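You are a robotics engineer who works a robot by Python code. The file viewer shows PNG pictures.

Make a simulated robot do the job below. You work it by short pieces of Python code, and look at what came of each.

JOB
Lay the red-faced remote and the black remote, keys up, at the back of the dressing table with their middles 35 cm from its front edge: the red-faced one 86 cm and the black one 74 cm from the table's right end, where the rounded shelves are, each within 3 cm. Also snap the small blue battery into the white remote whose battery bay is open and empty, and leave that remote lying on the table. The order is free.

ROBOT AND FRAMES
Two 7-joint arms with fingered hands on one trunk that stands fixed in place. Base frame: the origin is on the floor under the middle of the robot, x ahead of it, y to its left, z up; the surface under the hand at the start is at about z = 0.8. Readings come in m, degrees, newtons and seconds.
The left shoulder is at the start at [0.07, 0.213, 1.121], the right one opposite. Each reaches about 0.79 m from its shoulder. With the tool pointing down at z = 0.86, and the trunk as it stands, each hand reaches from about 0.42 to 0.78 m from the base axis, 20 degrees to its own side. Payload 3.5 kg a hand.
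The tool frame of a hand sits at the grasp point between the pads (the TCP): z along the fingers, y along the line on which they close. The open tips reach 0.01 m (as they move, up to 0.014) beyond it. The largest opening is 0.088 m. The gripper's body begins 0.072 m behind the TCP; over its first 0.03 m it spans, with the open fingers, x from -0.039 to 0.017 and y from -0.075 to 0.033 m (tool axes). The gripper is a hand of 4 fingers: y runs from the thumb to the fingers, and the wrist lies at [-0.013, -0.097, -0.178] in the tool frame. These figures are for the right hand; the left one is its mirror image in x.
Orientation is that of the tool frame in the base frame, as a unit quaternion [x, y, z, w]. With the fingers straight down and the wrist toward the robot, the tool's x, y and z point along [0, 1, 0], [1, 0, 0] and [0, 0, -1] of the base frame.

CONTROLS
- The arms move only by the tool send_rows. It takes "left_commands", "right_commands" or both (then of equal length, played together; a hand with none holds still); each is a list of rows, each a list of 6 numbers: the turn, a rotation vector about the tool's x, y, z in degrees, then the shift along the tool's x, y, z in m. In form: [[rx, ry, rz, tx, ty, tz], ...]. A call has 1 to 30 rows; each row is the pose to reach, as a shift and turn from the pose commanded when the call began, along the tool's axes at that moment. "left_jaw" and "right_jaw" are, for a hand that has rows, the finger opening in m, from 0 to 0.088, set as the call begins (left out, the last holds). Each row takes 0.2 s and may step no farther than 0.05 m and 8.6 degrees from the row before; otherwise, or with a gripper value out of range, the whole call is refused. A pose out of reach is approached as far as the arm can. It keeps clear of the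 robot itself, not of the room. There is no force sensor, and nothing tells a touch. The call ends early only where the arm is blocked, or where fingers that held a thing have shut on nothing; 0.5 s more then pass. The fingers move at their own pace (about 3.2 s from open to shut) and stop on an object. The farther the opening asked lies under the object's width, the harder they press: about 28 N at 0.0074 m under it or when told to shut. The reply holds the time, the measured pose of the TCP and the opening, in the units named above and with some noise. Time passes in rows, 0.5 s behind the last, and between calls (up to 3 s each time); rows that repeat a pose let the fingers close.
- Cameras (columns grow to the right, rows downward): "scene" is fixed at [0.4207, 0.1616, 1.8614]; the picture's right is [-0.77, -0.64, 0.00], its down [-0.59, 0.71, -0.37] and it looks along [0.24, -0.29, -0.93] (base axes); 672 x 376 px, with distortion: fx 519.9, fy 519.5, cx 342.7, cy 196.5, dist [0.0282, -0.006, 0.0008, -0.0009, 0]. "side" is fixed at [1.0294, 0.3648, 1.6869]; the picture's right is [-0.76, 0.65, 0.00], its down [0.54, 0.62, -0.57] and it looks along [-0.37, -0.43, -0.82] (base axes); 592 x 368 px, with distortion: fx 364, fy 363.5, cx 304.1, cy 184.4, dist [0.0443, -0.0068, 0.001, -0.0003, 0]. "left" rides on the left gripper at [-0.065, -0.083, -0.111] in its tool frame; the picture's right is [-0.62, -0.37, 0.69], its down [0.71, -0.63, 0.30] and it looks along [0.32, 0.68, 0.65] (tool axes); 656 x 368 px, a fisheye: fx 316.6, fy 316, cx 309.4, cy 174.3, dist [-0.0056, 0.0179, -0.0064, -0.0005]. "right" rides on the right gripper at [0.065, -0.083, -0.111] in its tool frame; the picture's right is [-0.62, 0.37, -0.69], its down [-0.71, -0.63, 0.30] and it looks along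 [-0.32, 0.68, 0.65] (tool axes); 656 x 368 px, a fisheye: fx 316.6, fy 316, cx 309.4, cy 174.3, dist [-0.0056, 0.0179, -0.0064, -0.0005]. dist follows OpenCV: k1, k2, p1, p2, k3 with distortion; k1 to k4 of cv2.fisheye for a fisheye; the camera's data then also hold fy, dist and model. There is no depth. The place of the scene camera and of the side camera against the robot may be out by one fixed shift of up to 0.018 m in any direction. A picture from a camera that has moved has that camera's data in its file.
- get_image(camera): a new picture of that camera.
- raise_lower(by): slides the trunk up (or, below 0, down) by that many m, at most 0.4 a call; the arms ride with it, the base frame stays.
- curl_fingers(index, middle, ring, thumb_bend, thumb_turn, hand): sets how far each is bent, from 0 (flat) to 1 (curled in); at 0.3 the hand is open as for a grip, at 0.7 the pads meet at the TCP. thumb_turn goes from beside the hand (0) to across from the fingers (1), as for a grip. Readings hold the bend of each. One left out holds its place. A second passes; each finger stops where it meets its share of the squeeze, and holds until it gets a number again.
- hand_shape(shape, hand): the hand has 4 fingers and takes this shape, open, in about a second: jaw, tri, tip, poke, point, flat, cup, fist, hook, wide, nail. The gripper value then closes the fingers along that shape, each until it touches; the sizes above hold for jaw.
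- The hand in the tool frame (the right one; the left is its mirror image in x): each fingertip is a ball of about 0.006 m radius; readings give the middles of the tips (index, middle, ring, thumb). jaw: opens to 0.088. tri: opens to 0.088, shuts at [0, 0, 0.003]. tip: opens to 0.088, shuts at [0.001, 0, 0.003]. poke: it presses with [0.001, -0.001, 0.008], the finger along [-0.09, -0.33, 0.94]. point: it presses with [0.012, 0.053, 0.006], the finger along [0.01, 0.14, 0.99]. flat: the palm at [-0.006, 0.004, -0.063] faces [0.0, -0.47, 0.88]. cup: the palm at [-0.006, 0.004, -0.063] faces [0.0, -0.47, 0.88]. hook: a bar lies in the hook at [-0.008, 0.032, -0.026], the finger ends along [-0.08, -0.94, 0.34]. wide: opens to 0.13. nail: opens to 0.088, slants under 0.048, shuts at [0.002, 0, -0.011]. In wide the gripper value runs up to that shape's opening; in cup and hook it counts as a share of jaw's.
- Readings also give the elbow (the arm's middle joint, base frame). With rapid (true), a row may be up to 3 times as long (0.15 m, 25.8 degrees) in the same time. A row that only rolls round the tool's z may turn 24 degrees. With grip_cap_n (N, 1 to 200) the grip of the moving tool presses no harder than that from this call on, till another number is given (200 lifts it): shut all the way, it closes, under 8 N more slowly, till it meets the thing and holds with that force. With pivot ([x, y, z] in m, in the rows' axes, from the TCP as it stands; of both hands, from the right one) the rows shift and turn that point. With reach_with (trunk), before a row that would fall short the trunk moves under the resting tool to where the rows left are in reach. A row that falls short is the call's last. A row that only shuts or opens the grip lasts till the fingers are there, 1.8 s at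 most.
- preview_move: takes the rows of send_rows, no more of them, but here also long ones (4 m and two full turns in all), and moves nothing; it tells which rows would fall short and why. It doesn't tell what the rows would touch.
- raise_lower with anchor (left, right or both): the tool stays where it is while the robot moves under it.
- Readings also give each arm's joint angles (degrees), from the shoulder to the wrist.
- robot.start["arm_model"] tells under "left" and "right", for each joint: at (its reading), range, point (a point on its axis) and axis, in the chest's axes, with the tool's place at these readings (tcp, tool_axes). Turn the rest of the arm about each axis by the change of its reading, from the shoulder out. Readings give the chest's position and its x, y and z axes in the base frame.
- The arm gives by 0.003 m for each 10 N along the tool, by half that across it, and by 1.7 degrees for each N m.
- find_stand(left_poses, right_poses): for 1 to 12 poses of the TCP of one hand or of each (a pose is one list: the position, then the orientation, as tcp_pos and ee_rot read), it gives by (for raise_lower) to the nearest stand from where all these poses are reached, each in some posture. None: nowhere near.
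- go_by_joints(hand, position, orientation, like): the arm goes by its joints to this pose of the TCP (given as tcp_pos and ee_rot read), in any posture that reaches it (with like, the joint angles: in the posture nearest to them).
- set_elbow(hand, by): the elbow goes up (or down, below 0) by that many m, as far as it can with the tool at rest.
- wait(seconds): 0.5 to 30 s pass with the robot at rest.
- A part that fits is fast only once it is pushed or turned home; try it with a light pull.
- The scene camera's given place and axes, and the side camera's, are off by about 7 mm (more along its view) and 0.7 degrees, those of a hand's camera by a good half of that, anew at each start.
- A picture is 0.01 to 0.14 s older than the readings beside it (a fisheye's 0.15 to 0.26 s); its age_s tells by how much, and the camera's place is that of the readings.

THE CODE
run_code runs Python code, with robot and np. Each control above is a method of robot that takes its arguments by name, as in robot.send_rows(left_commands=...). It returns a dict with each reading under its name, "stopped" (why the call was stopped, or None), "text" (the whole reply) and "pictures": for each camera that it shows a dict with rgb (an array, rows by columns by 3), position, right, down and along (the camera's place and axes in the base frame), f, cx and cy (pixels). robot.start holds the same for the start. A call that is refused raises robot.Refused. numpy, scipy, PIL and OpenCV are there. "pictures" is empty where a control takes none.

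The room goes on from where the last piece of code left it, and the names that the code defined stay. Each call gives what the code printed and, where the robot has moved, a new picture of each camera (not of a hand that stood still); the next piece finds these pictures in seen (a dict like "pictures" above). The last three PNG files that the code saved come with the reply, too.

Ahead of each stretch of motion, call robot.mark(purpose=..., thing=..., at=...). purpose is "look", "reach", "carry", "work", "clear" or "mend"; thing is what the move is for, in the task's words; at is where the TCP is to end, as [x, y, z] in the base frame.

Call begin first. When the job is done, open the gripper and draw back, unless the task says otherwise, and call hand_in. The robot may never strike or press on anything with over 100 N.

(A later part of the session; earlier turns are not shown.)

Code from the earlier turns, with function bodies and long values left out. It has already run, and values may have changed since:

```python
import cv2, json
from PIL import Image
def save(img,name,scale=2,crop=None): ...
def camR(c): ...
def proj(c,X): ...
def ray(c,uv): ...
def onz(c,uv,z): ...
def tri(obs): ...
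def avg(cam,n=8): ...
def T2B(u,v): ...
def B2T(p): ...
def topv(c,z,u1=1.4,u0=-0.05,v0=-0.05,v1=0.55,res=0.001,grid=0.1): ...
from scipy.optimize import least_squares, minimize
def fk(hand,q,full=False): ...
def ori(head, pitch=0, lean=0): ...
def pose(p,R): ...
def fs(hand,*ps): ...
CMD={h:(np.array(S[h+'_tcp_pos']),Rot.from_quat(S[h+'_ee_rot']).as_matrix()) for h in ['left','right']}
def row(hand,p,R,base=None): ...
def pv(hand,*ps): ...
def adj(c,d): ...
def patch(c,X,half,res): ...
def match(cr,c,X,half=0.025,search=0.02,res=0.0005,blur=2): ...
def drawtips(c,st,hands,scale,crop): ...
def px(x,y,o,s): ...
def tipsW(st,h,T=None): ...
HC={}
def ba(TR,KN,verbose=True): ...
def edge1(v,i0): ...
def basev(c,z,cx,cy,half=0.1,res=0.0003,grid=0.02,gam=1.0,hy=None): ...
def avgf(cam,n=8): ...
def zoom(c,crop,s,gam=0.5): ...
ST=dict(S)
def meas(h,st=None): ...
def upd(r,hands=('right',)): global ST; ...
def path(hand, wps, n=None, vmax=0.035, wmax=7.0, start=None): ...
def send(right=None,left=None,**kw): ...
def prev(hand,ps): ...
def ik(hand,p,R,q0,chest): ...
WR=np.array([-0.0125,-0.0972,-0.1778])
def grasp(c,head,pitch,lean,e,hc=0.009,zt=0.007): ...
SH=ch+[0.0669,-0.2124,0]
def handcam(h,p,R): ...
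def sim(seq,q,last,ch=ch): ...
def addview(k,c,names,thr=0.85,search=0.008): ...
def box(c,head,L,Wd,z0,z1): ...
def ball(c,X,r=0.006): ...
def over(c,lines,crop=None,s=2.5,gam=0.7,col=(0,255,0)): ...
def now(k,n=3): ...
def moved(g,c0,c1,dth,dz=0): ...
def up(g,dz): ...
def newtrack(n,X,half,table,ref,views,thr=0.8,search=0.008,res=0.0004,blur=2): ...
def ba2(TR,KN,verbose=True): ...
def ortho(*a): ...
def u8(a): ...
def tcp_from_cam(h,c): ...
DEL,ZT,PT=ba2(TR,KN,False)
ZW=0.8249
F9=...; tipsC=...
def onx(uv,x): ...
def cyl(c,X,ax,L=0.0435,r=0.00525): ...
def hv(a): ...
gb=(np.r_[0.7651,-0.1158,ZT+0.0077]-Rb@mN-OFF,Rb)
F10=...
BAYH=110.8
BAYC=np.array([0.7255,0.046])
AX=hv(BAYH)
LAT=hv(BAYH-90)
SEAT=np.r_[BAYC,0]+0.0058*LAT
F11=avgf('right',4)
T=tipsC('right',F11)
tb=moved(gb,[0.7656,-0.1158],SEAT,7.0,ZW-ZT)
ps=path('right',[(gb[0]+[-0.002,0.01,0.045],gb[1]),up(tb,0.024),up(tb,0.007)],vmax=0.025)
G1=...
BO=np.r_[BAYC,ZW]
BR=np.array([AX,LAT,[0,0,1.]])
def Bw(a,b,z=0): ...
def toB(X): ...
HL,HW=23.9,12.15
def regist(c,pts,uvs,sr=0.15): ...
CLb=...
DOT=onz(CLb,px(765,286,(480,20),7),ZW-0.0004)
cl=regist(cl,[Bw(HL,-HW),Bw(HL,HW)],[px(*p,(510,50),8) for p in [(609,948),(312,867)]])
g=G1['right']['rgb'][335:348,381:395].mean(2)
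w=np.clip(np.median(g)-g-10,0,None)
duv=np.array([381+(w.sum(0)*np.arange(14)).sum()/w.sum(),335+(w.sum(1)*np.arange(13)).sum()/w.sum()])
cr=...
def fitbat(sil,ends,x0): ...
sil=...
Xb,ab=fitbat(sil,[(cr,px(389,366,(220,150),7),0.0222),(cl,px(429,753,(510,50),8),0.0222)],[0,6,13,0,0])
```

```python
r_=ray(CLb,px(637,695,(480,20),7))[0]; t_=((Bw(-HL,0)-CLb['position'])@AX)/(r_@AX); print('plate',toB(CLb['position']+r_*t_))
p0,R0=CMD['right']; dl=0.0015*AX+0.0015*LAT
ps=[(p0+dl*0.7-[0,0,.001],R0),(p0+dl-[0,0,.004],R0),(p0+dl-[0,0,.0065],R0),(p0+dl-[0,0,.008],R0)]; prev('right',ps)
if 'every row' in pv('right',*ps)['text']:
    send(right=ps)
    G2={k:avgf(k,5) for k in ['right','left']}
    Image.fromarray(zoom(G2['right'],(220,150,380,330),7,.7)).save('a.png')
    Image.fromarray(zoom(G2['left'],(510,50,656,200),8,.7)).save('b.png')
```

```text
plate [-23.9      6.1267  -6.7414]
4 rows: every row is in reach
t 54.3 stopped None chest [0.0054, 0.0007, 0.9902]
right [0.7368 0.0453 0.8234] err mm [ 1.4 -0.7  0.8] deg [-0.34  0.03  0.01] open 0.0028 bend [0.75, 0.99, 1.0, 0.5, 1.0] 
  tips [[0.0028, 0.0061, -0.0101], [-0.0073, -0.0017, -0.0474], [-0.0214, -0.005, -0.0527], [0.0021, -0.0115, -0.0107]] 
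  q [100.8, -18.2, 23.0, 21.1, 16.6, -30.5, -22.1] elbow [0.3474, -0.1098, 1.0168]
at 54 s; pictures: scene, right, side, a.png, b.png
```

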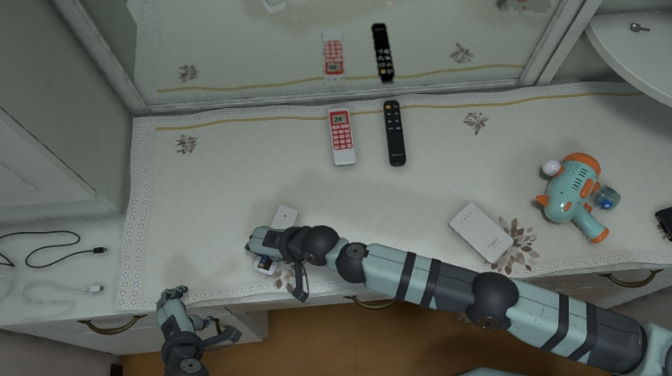

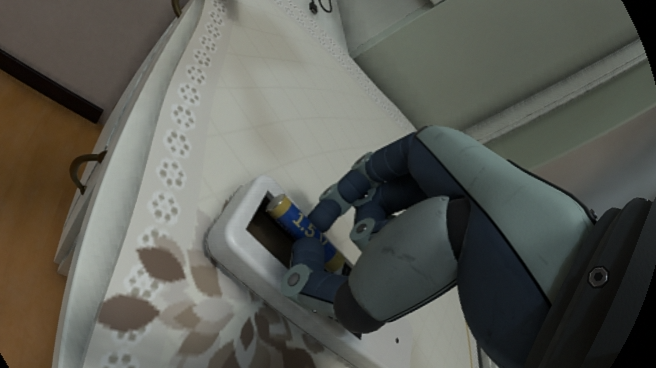

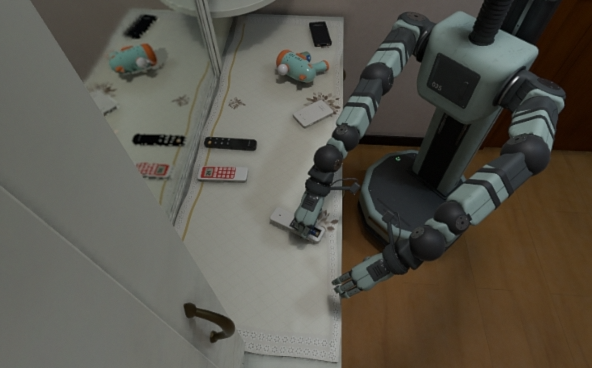

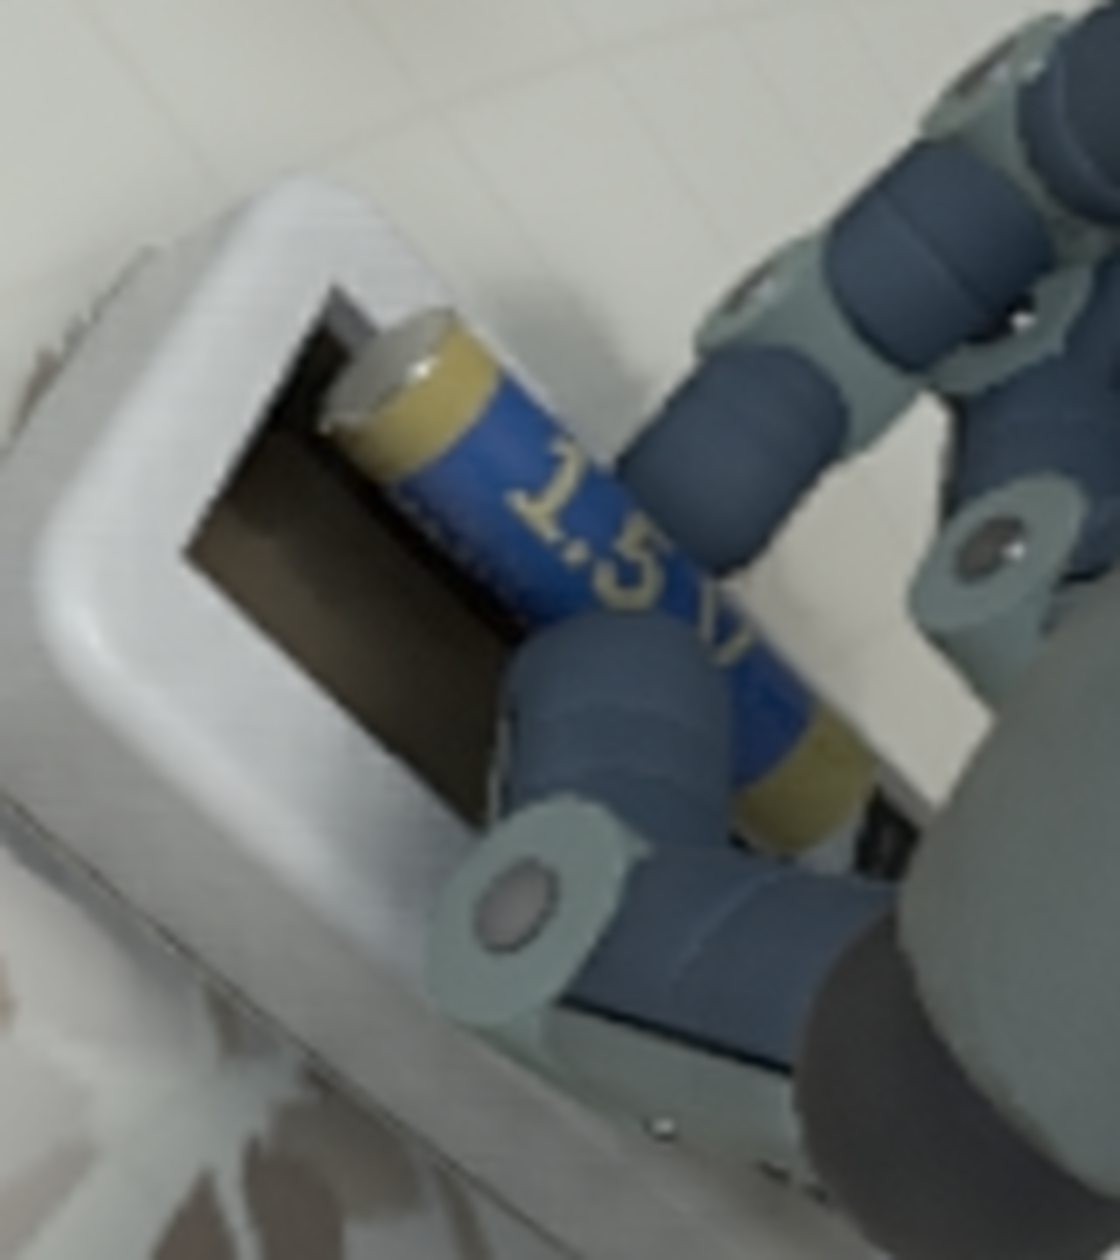

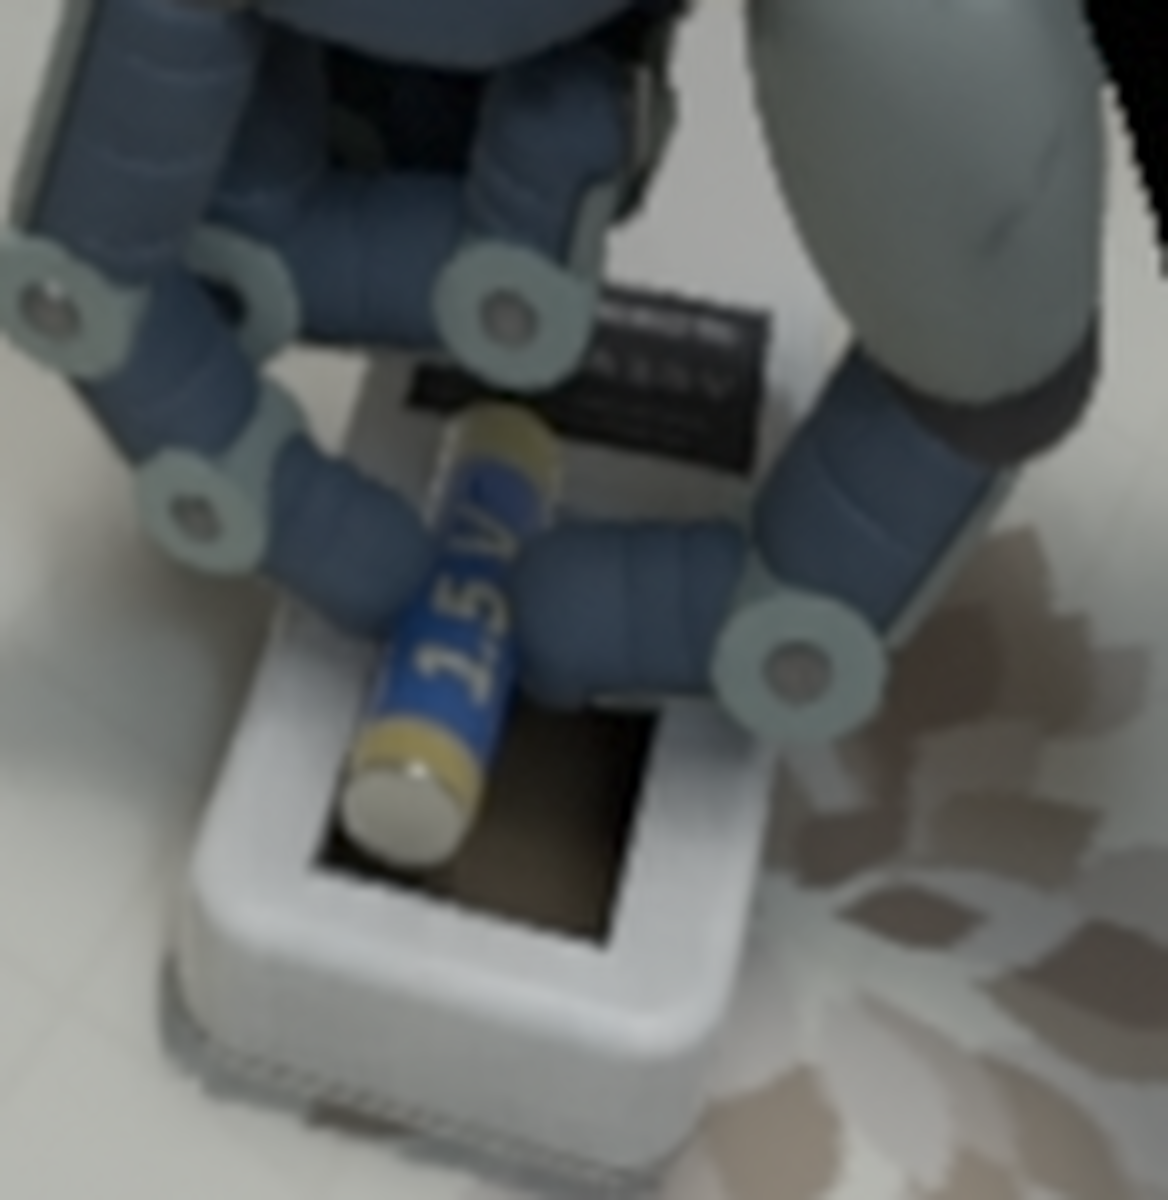

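```python
def dotuv(c,u,v):
    g=c['rgb'][v-6:v+7,u-7:u+8].mean(2); w=np.clip(np.median(g)-g-10,0,None); return np.array([u-7+(w.sum(0)*np.arange(15)).sum()/w.sum(),v-6+(w.sum(1)*np.arange(13)).sum()/w.sum()])
cl=dict(CLb); cl['rgb']=G2['left']['rgb']
cl=regist(cl,[Bw(HL,-HW),Bw(HL,HW)],[px(*p,(510,50),8) for p in [(607,949),(310,867)]])
cr=regist(adj(G2['right'],DEL['right']),[Bw(HL,HW),Bw(HL,-HW),DOT],[px(334,283,(220,150),7),px(182,552,(220,150),7),dotuv(G2['right'],397,340)])
sil=[(cr,px(*p,(220,150),7)) for p in [(470,328),(502,366),(595,460),(750,625),(820,700),(345,440),(388,483),(500,600)]]+[(cl,px(*p,(510,50),8)) for p in [(345,775),(362,715),(432,487),(483,795),(507,712),(557,492)]]
Xb,ab=fitbat(sil,[(cr,px(389,366,(220,150),7),0.0222),(cl,px(405,817,(510,50),8),0.0222)],[0,6,4,0,0])
```

```text
shift mm [ 0.3009  0.1009 -0.2426] res [-0.  -0.1  0.   0.1]
shift mm [ 0.4909 -2.5617 -0.6313] res [ 0.1 -0.2 -0.   0.2 -0.1 -0. ]
battery a,b,z mm [-1.8835  5.4191  4.5864] yaw,tilt deg [ 0.1971 -0.0034] res [-0.4 -1.1  0.1 -0.  -0.4 -1.  -1.2 -0.4  1.   2.   1.5  1.7  2.2  0.7 -0.7 -0.7  0.1 -1.8]
at 54 s; pictures: none, as the robot has not moved
```

```python
p0,R0=CMD['right']; dl=0.0019*AX+0.0002*LAT
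ps=[(p0+dl*0.8,R0),(p0+dl-[0,0,.001],R0)]; prev('right',ps)
send(right=ps)
G3={k:avgf(k,5) for k in ['right','left']}
Image.fromarray(zoom(G3['right'],(220,150,380,330),7,.7)).save('a.png')
Image.fromarray(zoom(G3['left'],(510,50,656,200),8,.7)).save('b.png')
def shift(ca,cb,u,v,h=8,s=10):
    a=cv2.resize(ca['rgb'][v-h:v+h+1,u-h:u+h+1].astype(np.float32),None,fx=8,fy=8,interpolation=cv2.INTER_CUBIC); b=cv2.resize(cb['rgb'][v-h-s:v+h+s+1,u-h-s:u+h+s+1].astype(np.float32),None,fx=8,fy=8,interpolation=cv2.INTER_CUBIC)
    _,mx,_,l=cv2.minMaxLoc(cv2.matchTemplate(b,a,cv2.TM_CCOEFF_NORMED)); return np.array(l)/8-s
def remeas(G):
    cl=dict(CLb); cl['rgb']=G['left']['rgb']
    cl=regist(cl,[Bw(HL,-HW),Bw(HL,HW)],[px(*p,(510,50),8)+shift(G2['left'],G['left'],586,170,7,4) for p in [(607,949),(310,867)]])
    s1=shift(G2['right'],G['right'],266,188,4); s2=shift(G2['right'],G['right'],246,229); s3=shift(G2['right'],G['right'],397,340)
    cr=regist(adj(G['right'],DEL['right']),[Bw(HL,HW),Bw(HL,-HW),DOT],[px(334,283,(220,150),7)+s1,px(182,552,(220,150),7)+s2,dotuv(G2['right'],397,340)+s3])
    a1=shift(G2['right'],G['right'],286,212,6,4); b1=shift(G2['left'],G['left'],563,143,6,6); print(s1,s2,s3,a1,b1)
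    return fitbat([(cr,uv+a1) for c,uv in sil[:8]]+[(cl,uv+b1) for c,uv in sil[8:]],[(cr,px(389,366,(220,150),7)+a1,0.0222),(cl,px(405,817,(510,50),8)+b1,0.0222)],[0,6,4,0,0])
Xb,ab=remeas(G3)
```

```text
2 rows: every row is in reach
t 55.1 stopped None chest [0.0054, 0.0007, 0.9902]
right [0.7364 0.0469 0.8235] err mm [ 1.5 -0.9  1.9] deg [-0.25 -0.03  0.02] open 0.0028 bend [0.75, 0.99, 1.0, 0.5, 1.0] 
  tips [[0.0028, 0.0061, -0.0101], [-0.0073, -0.0017, -0.0474], [-0.0214, -0.005, -0.0527], [0.0021, -0.0115, -0.0107]] 
  q [101.0, -18.3, 23.3, 21.9, 16.9, -29.9, -22.1] elbow [0.348, -0.1093, 1.0147]
shift mm [ 0.3009  0.1009 -0.2426] res [-0.  -0.1  0.   0.1]
shift mm [-0.3327 -0.7998 -1.0235] res [ 0.  -0.2  0.   0.2 -0.1 -0. ]
[5.625 0.375] [6.375 0.25 ] [ 3.125 -1.   ] [0. 0.] [1.125 4.125]
battery a,b,z mm [0.0494 4.1317 3.5083] yaw,tilt deg [0.2303 0.0007] res [-0.4 -1.1  0.1 -0.  -0.4 -1.1 -1.2 -0.4  0.9  1.9  1.3  1.6  2.1  0.6 -0.7 -0.7  0.1 -1.9]
at 55 s; pictures: scene, side, a.png, b.png
```

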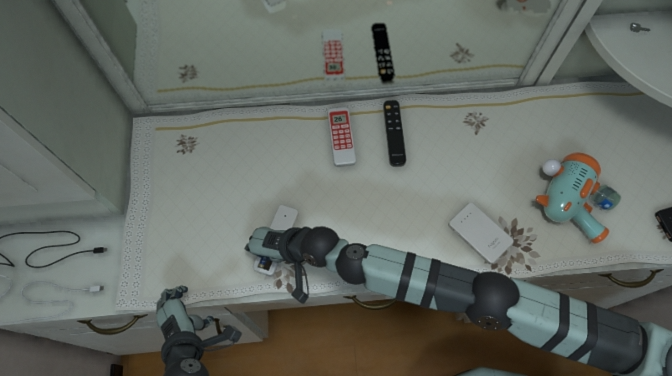

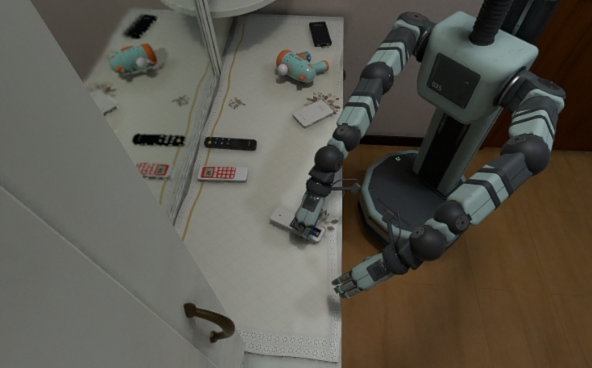

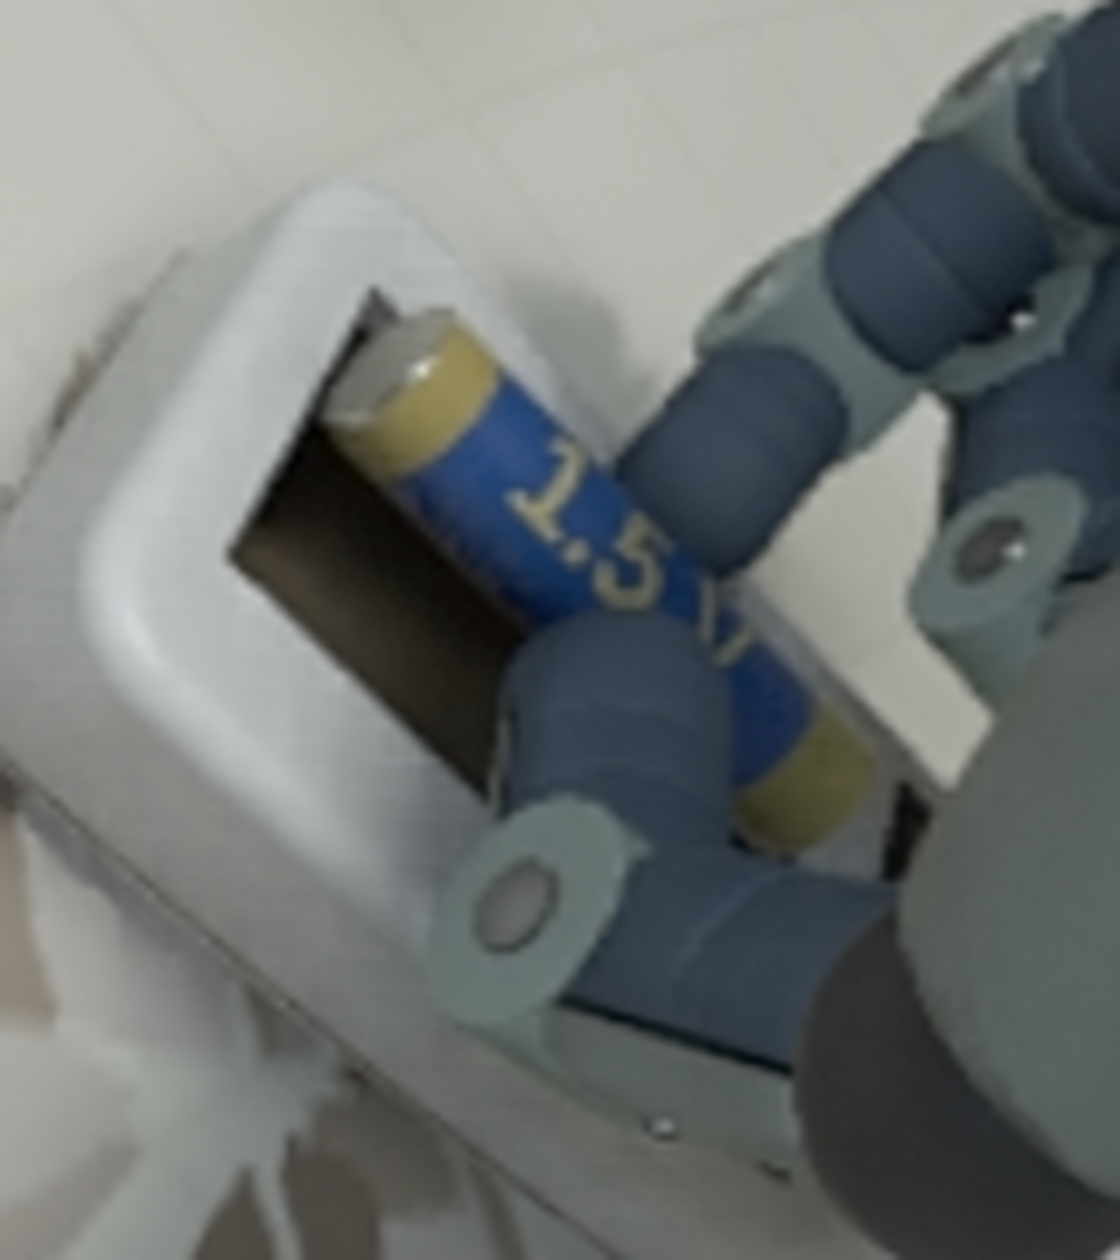

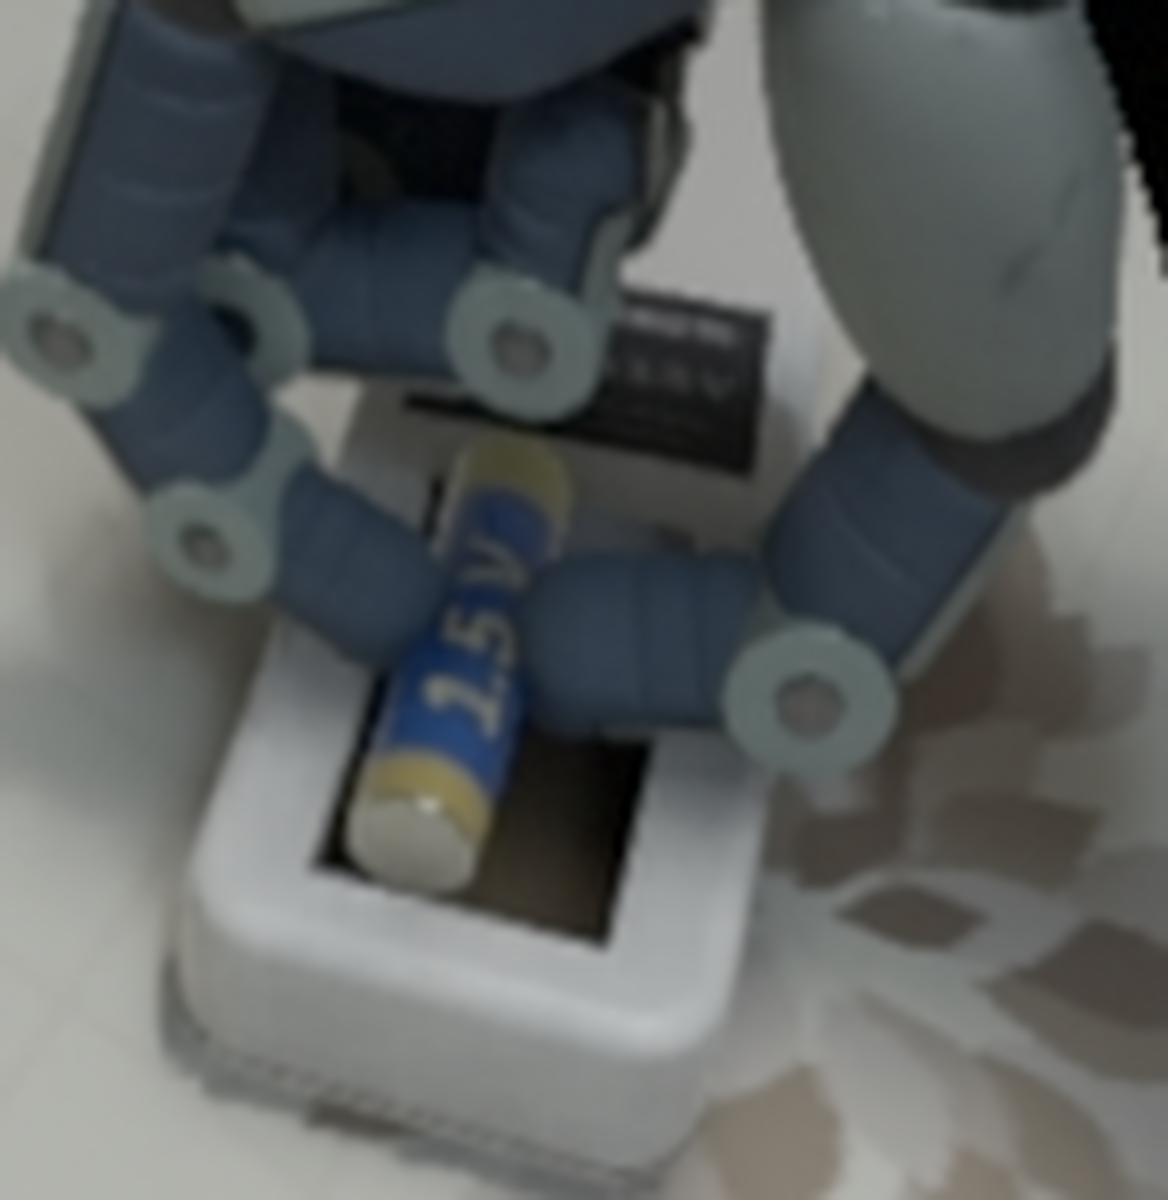

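```python
send(right=[CMD['right']],right_jaw=0.016)
G4={k:avgf(k,5) for k in ['right','left']}
Image.fromarray(zoom(G4['right'],(220,150,380,330),7,.6)).save('a.png')
Image.fromarray(zoom(G4['left'],(510,50,656,200),8,.6)).save('b.png')
```

```text
t 56.6 stopped None chest [0.0054, 0.0008, 0.9902]
right [0.7362 0.047  0.8231] err mm [ 1.3 -0.8  1.5] deg [-0.34  0.03  0.01] open 0.0176 bend [0.72, 0.93, 0.95, 0.5, 1.0] 
  tips [[0.0027, 0.0139, -0.0106], [-0.007, -0.0028, -0.0406], [-0.0211, -0.0061, -0.0464], [0.0016, -0.0148, -0.0114]] 
  q [101.0, -18.3, 23.3, 21.8, 16.9, -29.9, -22.1] elbow [0.3472, -0.1117, 1.0159]
at 57 s; pictures: scene, right, side, a.png, b.png
```

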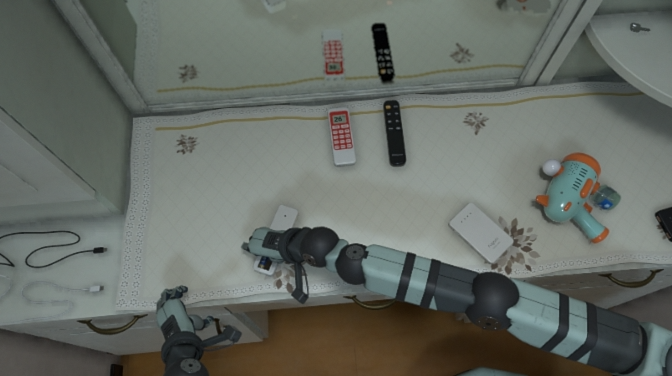

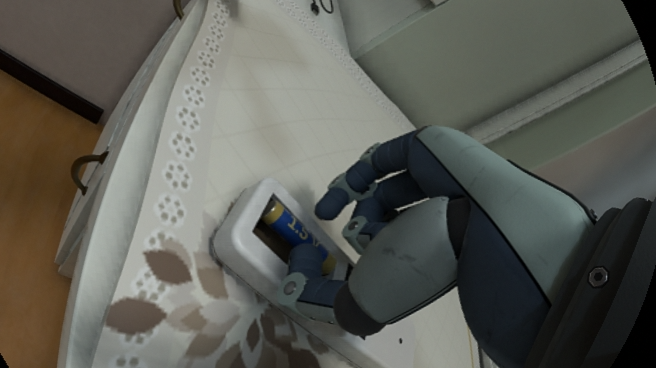

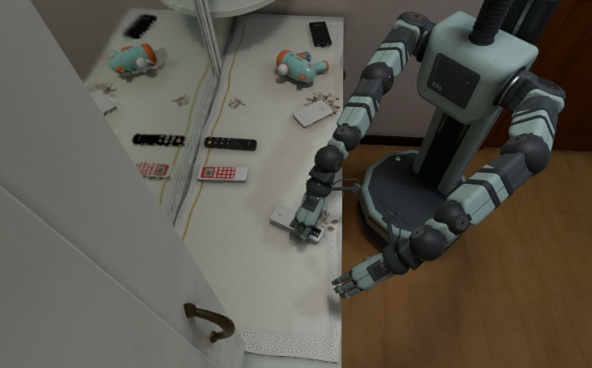

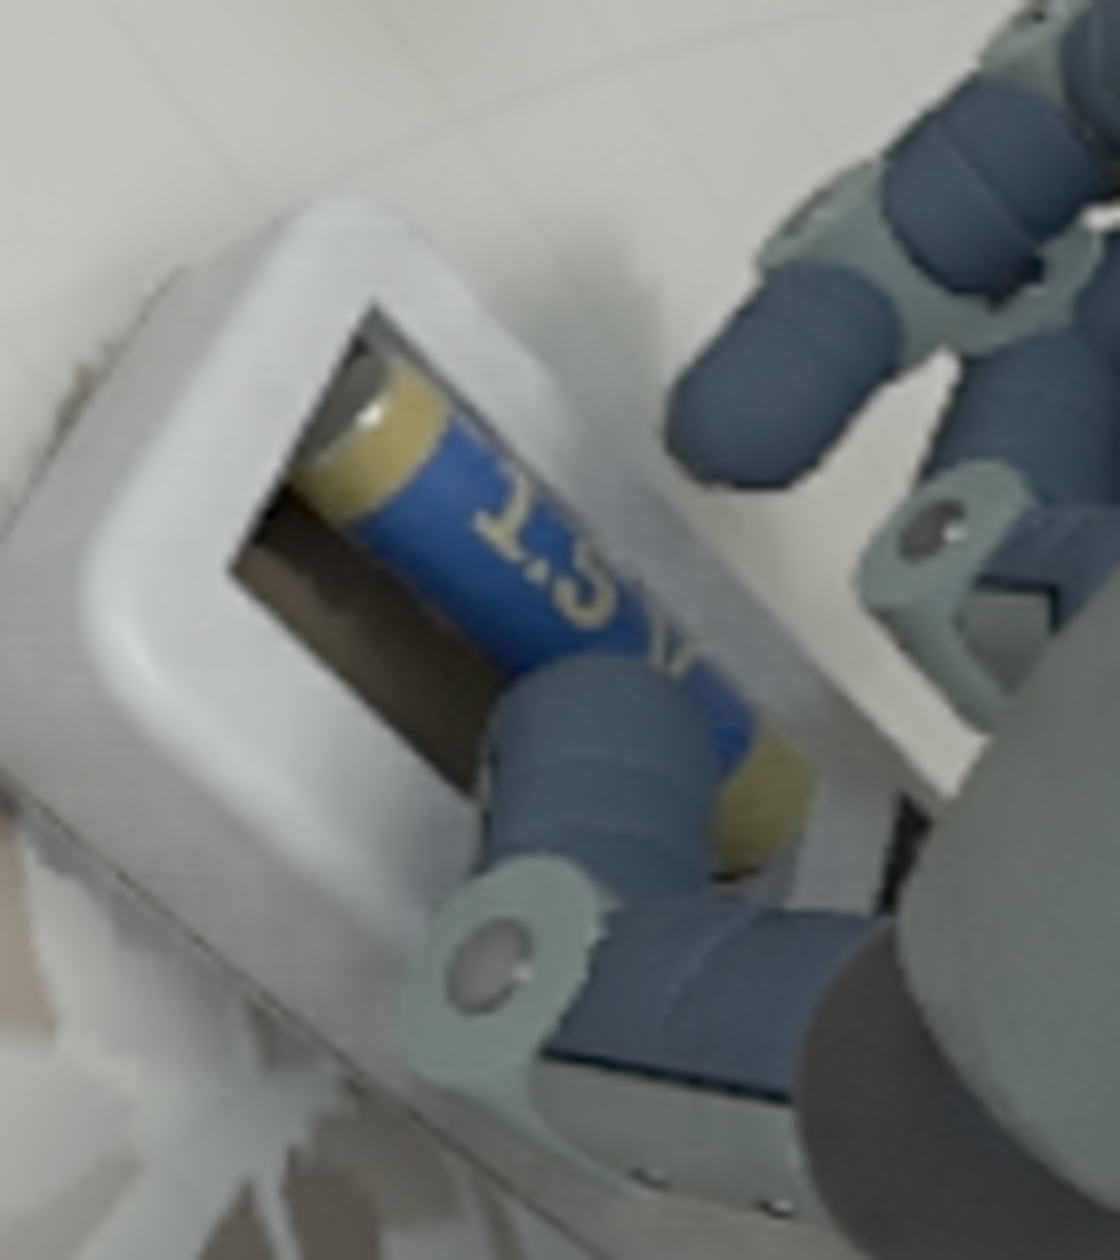

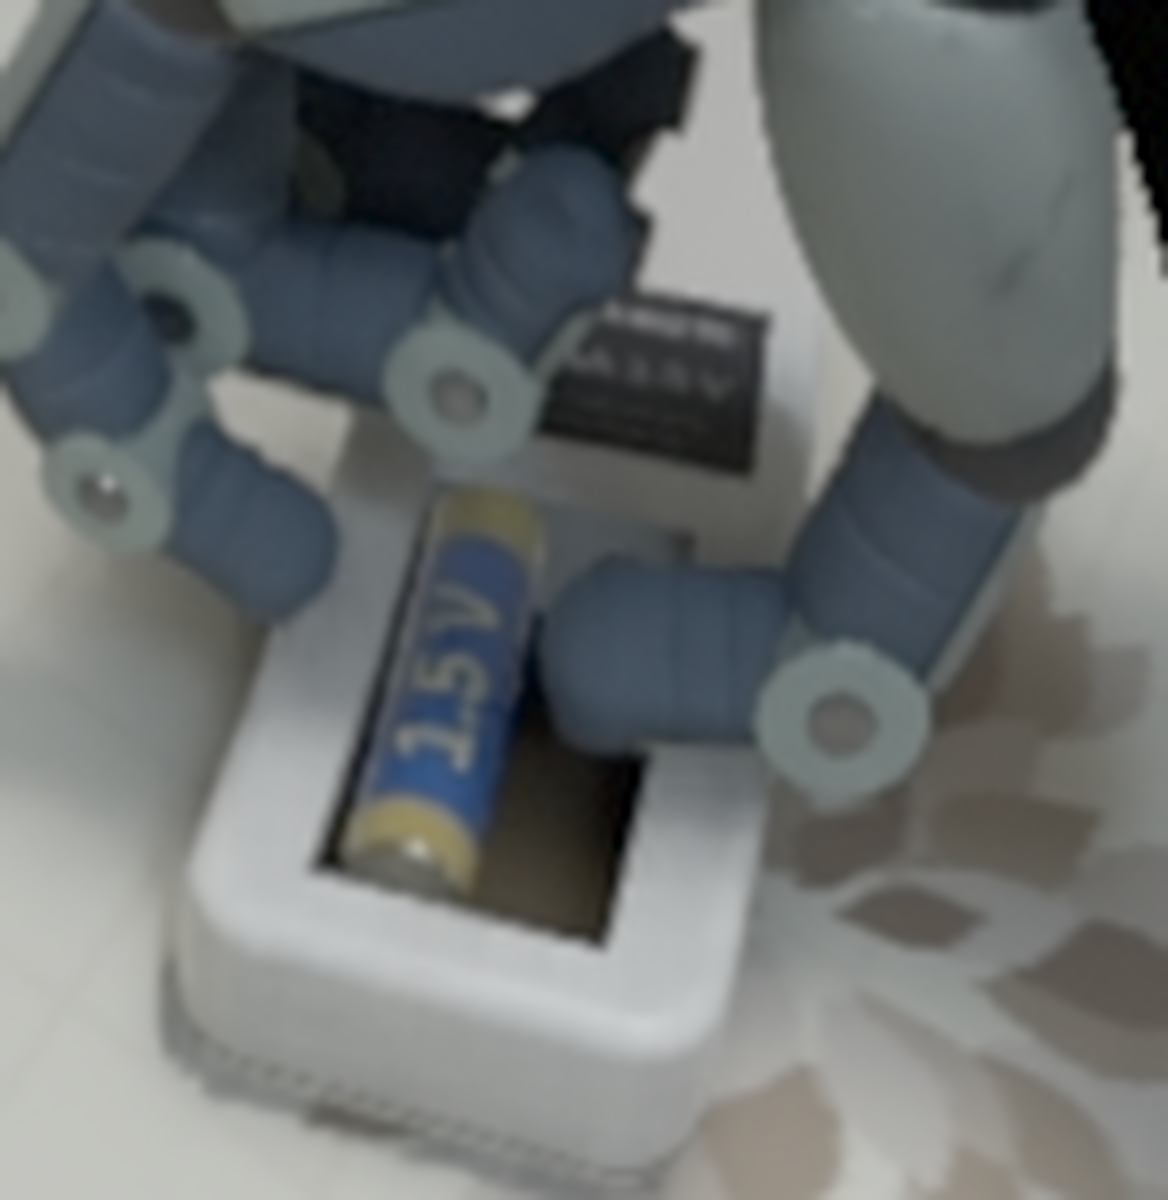

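```python
def remeas(G,ref,refd,s_=12):
    # refd: pixel data in the reference pictures
    cl=dict(CLb); cl['rgb']=G['left']['rgb']
    cl=regist(cl,[Bw(HL,-HW),Bw(HL,HW)],[px(*p,(510,50),8)+shift(G2['left'],G['left'],586,170,7,4) for p in [(607,949),(310,867)]])
    return cl
cl=remeas(G4,None,None)
cr=regist(adj(G4['right'],DEL['right']),[Bw(HL,HW),Bw(HL,-HW),DOT],[px(373,299,(220,150),7),px(226,570,(220,150),7),dotuv(G4['right'],400,341)])
sil4=[(cr,px(*p,(220,150),7)) for p in [(412,367),(447,403),(550,500),(755,706),(795,748),(305,495),(338,526),(440,622)]]+[(cl,px(*p,(510,50),8)) for p in [(345,830),(362,780),(428,535),(478,865),(490,795),(540,555)]]
Xb,ab=fitbat(sil4,[(cr,px(389,366,(220,150),7)+px(371,413,(220,150),7)-px(421,368,(220,150),7),0.0222)],[0,6,-2,0,0])
Image.fromarray(np.hstack([over(cr,cyl(cr,Xb+ab*.0005,ab)+box(BAYC,BAYH,.0478,.0243,ZW-.012,ZW),(220,170,360,300),5.5),over(cl,cyl(cl,Xb+ab*.0005,ab)+box(BAYC,BAYH,.0478,.0243,ZW-.012,ZW),(520,70,640,200),5.5)])).save('a.png')
hcR=adj(HC['right'],DEL['right'])
def tcp_reg(cr):
    R=camR(cr)@camR(hcR).T; return cr['position']-R@hcR['position'],R
p_,R_=tcp_reg(cr); print('true-cmd',(p_-CMD['right'][0])*1000,'tips',toB(p_+np.array(ST['right_fingertips'])@R_.T))
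```

```text
shift mm [ 0.2145 -0.0275 -0.1914] res [-0.  -0.1  0.   0.1]
shift mm [ 0.4493 -0.2004 -0.6468] res [ 0.  -0.2  0.   0.1 -0.1  0. ]
battery a,b,z mm [-0.8151  5.6214 -2.1166] yaw,tilt deg [-1.631   0.2904] res [-0.4 -0.5  1.   0.2 -0.5  0.1 -0.  -0.1  1.9  0.9 -0.1  2.2  0.3 -0.1  0.  -0. ]
true-cmd [ 0.4852 -0.5157 -0.085 ] tips [[  0.3639  21.8108   9.2591]
 [ -9.3156   0.6258  36.2866]
 [-23.4116  -3.5603  41.4945]
 [ -0.6879  -6.6653   5.5783]]
at 57 s; pictures: a.png
```

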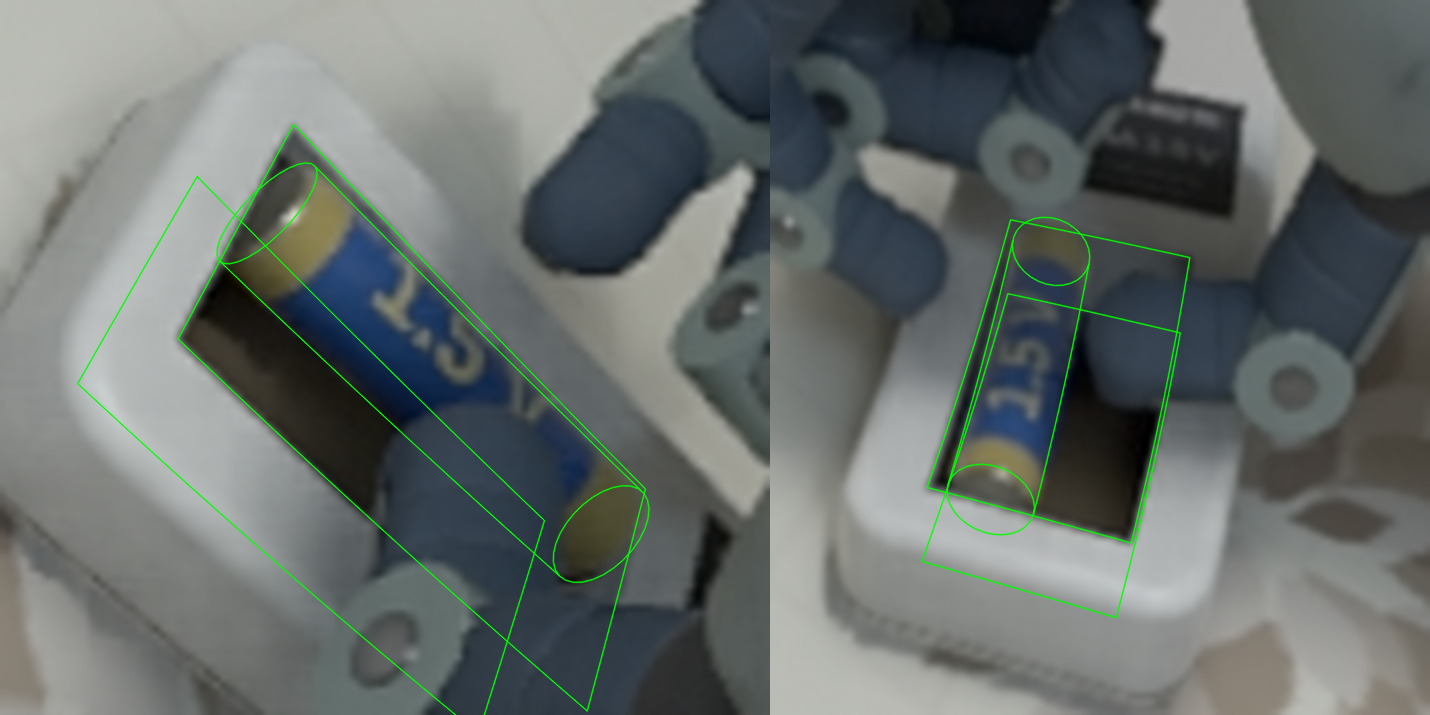

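```python
Rp=ori(BAYH-90,18,0); PK=np.array([0.001,0.001,0.0024])  # centre of the poke tip
def pk(a,b,z): return (Bw(a,b,z+6)-Rp@PK,Rp)   # z: underside of the tip
robot.mark(purpose='reach',thing='small blue battery in the bay',at=list(map(float,pk(0,5.7,4)[0])))
ps=path('right',[up(CMD['right'],0.015),pk(0,5.7,16)],n=4); prev('right',ps+[pk(0,5.7,-10)])
send(right=ps)
r=robot.hand_shape(shape='poke',hand='right'); upd(r)
G5={k:avgf(k,4) for k in ['right','left']}
T=tipsC('right',G5['right']); print(toB(T))
cl=remeas(G5,None,None); cr=adj(G5['right'],DEL['right'])
Image.fromarray(over(cr,[ball(cr,T[0])],(200,130,380,330),6,.6)).save('a.png')
Image.fromarray(over(cl,[ball(cl,Bw(0,5.7,22)),np.linspace(Bw(0,5.7,22),Bw(0,5.7,3),5)],(510,40,656,200),7,.6)).save('b.png')
```

```text
5 rows: every row is in reach
t 58.5 stopped None chest [0.0055, 0.0007, 0.9902]
right [0.7312 0.0473 0.8474] err mm [ 1.6  0.8 -1.5] deg [ 0.01  0.13 -0.17] open 0.017 bend [0.72, 0.93, 0.95, 0.5, 1.0] 
  tips [[0.0019, 0.0143, -0.0099], [-0.007, -0.0028, -0.0406], [-0.0211, -0.0061, -0.0464], [0.0016, -0.0148, -0.0114]] 
  q [113.1, -10.5, 31.3, 49.0, 15.2, -7.6, -21.9] elbow [0.3443, -0.1432, 1.0826]
t 60.1 stopped None chest [0.0054, 0.0006, 0.9902]
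right [0.7311 0.0473 0.8478] err mm [ 1.5  0.8 -1.1] deg [ 0.01 -0.03 -0.01] open 0.0 bend [0.67, 0.92, 0.92, 1.0, 0.93] 
  tips [[0.0009, 0.004, 0.0047], [-0.0079, -0.0033, -0.0378], [-0.0213, -0.0061, -0.043], [0.0095, 0.0008, -0.0307]] 
  q [113.1, -10.5, 31.3, 49.1, 15.2, -7.6, -21.9] elbow [0.3431, -0.1451, 1.0805]
[[  1.0435   9.9861  18.7262]
 [ -7.8444 -10.0557  56.8879]
 [-21.2565 -14.3054  60.9491]
 [  9.5725  -3.9886  51.4267]]
shift mm [ 0.4225  0.0681 -0.1575] res [-0.  -0.1  0.   0.1]
at 60 s; pictures: scene, right, side, a.png, b.png
```

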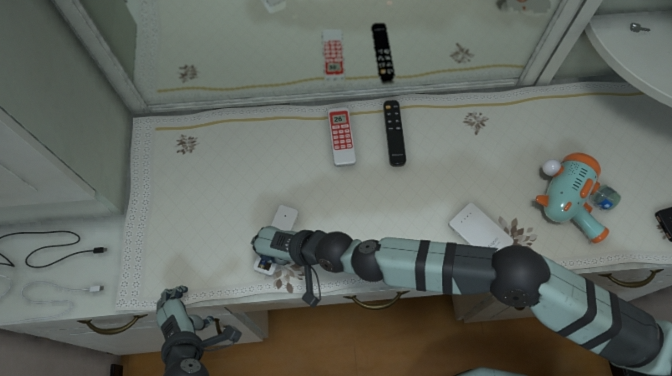

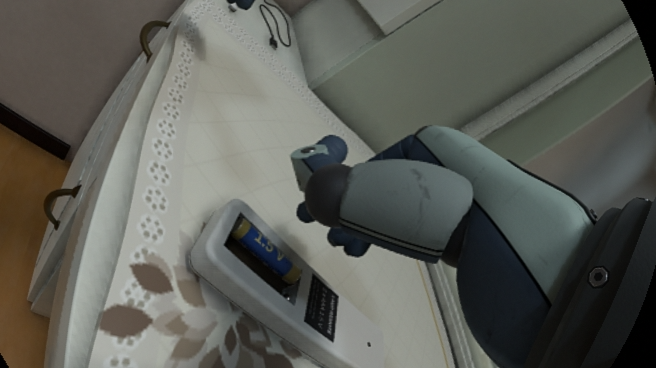

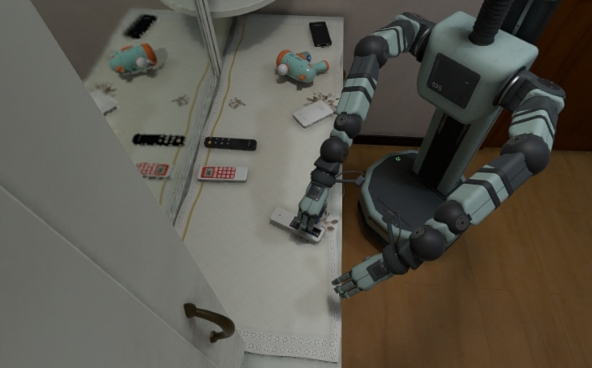

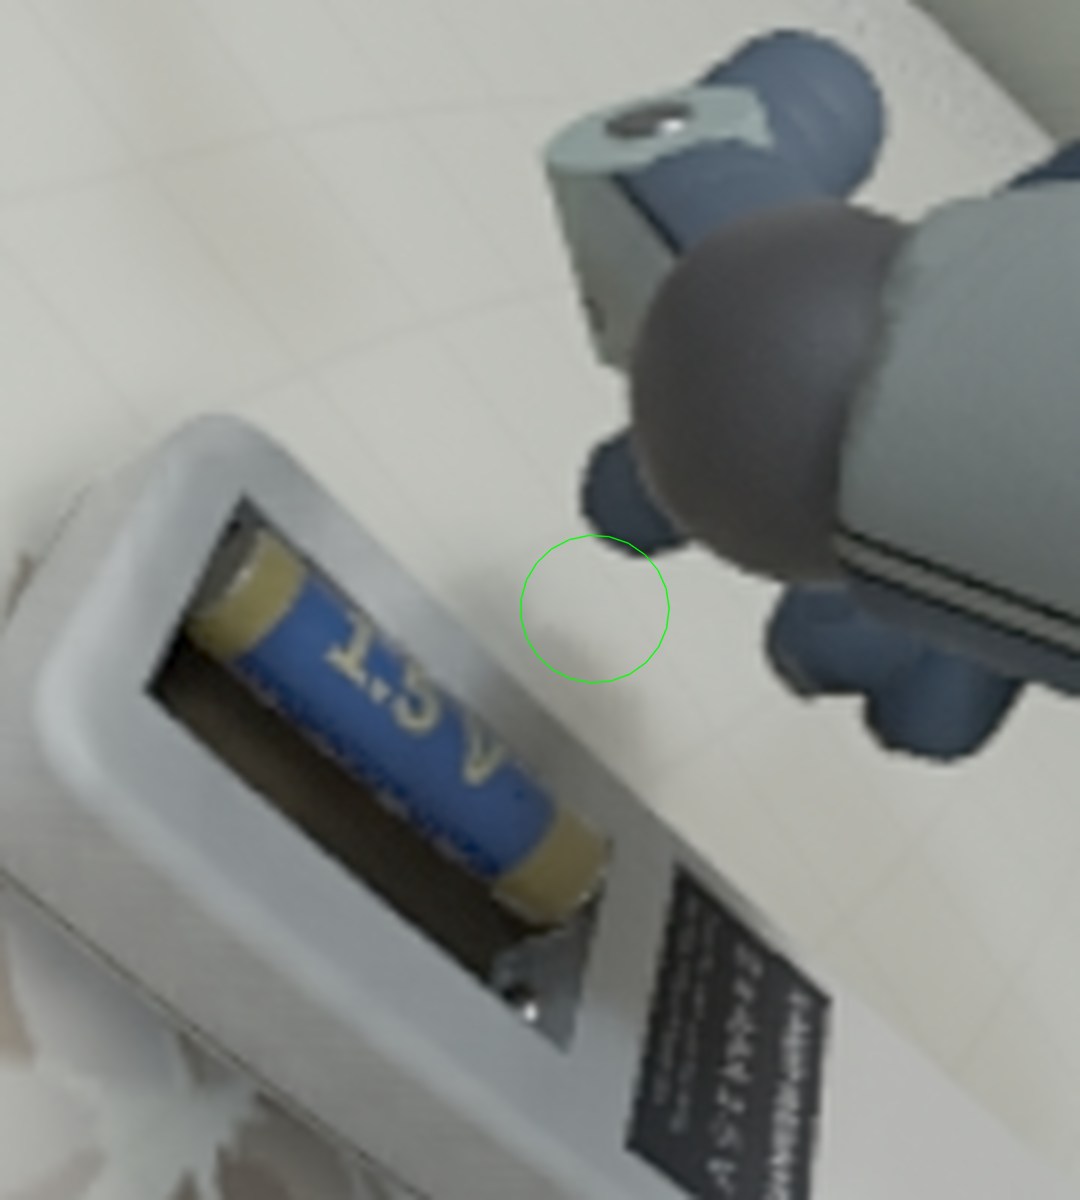

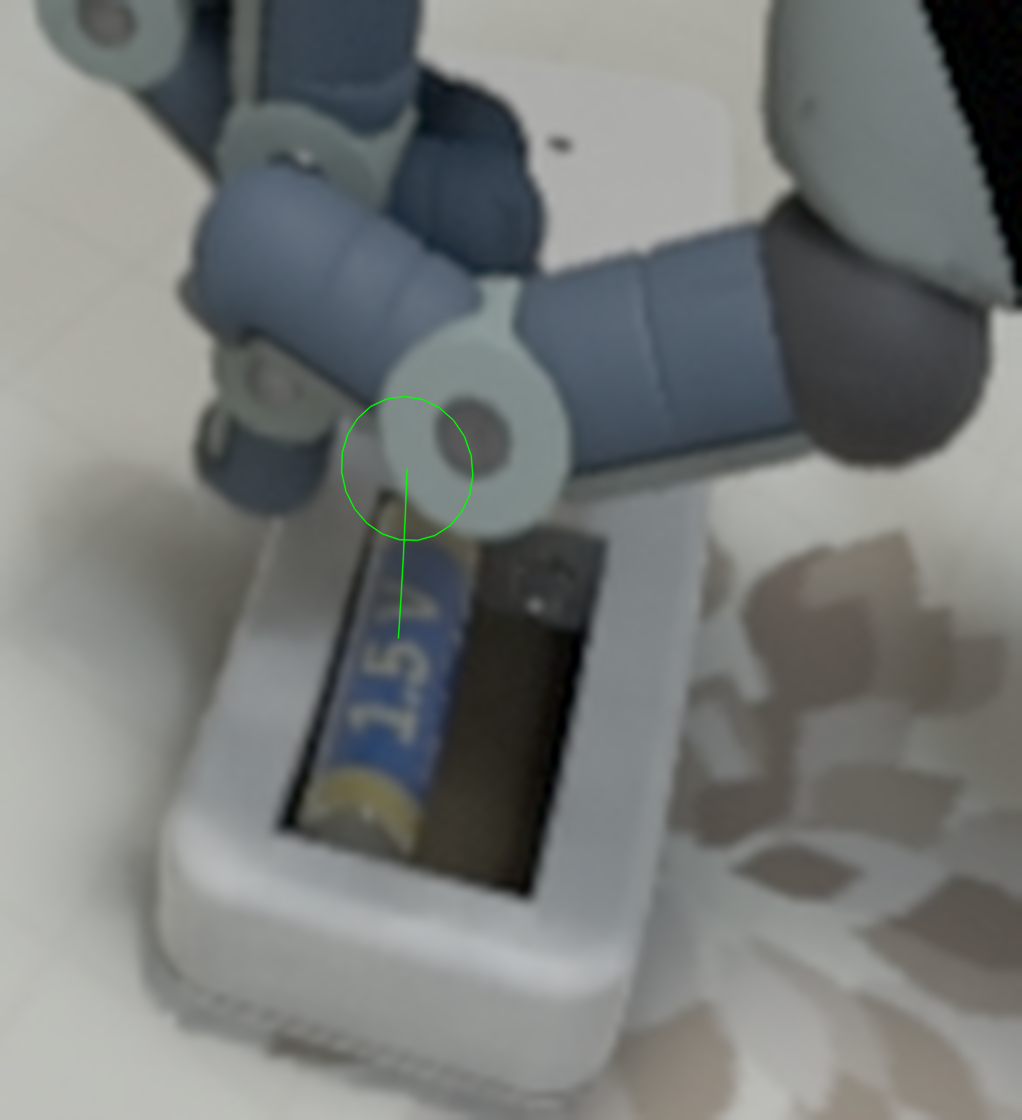

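```python
G5={k:avgf(k,4) for k in ['right','left']}
print(G5['right']['age_s'],G5['left']['age_s'])
cl=remeas(G5,None,None); cr=adj(G5['right'],DEL['right'])
Image.fromarray(over(cr,[ball(cr,T[0])],(200,130,380,330),5,.6)).save('a.png')
Image.fromarray(over(cl,[ball(cl,Bw(0,5.7,22)),np.linspace(Bw(0,5.7,22),Bw(0,5.7,3),5)],(510,40,656,200),6,.6)).save('b.png')
```

```text
0.238 0.209
shift mm [ 0.4225  0.0681 -0.1575] res [-0.  -0.1  0.   0.1]
at 60 s; pictures: a.png, b.png
```

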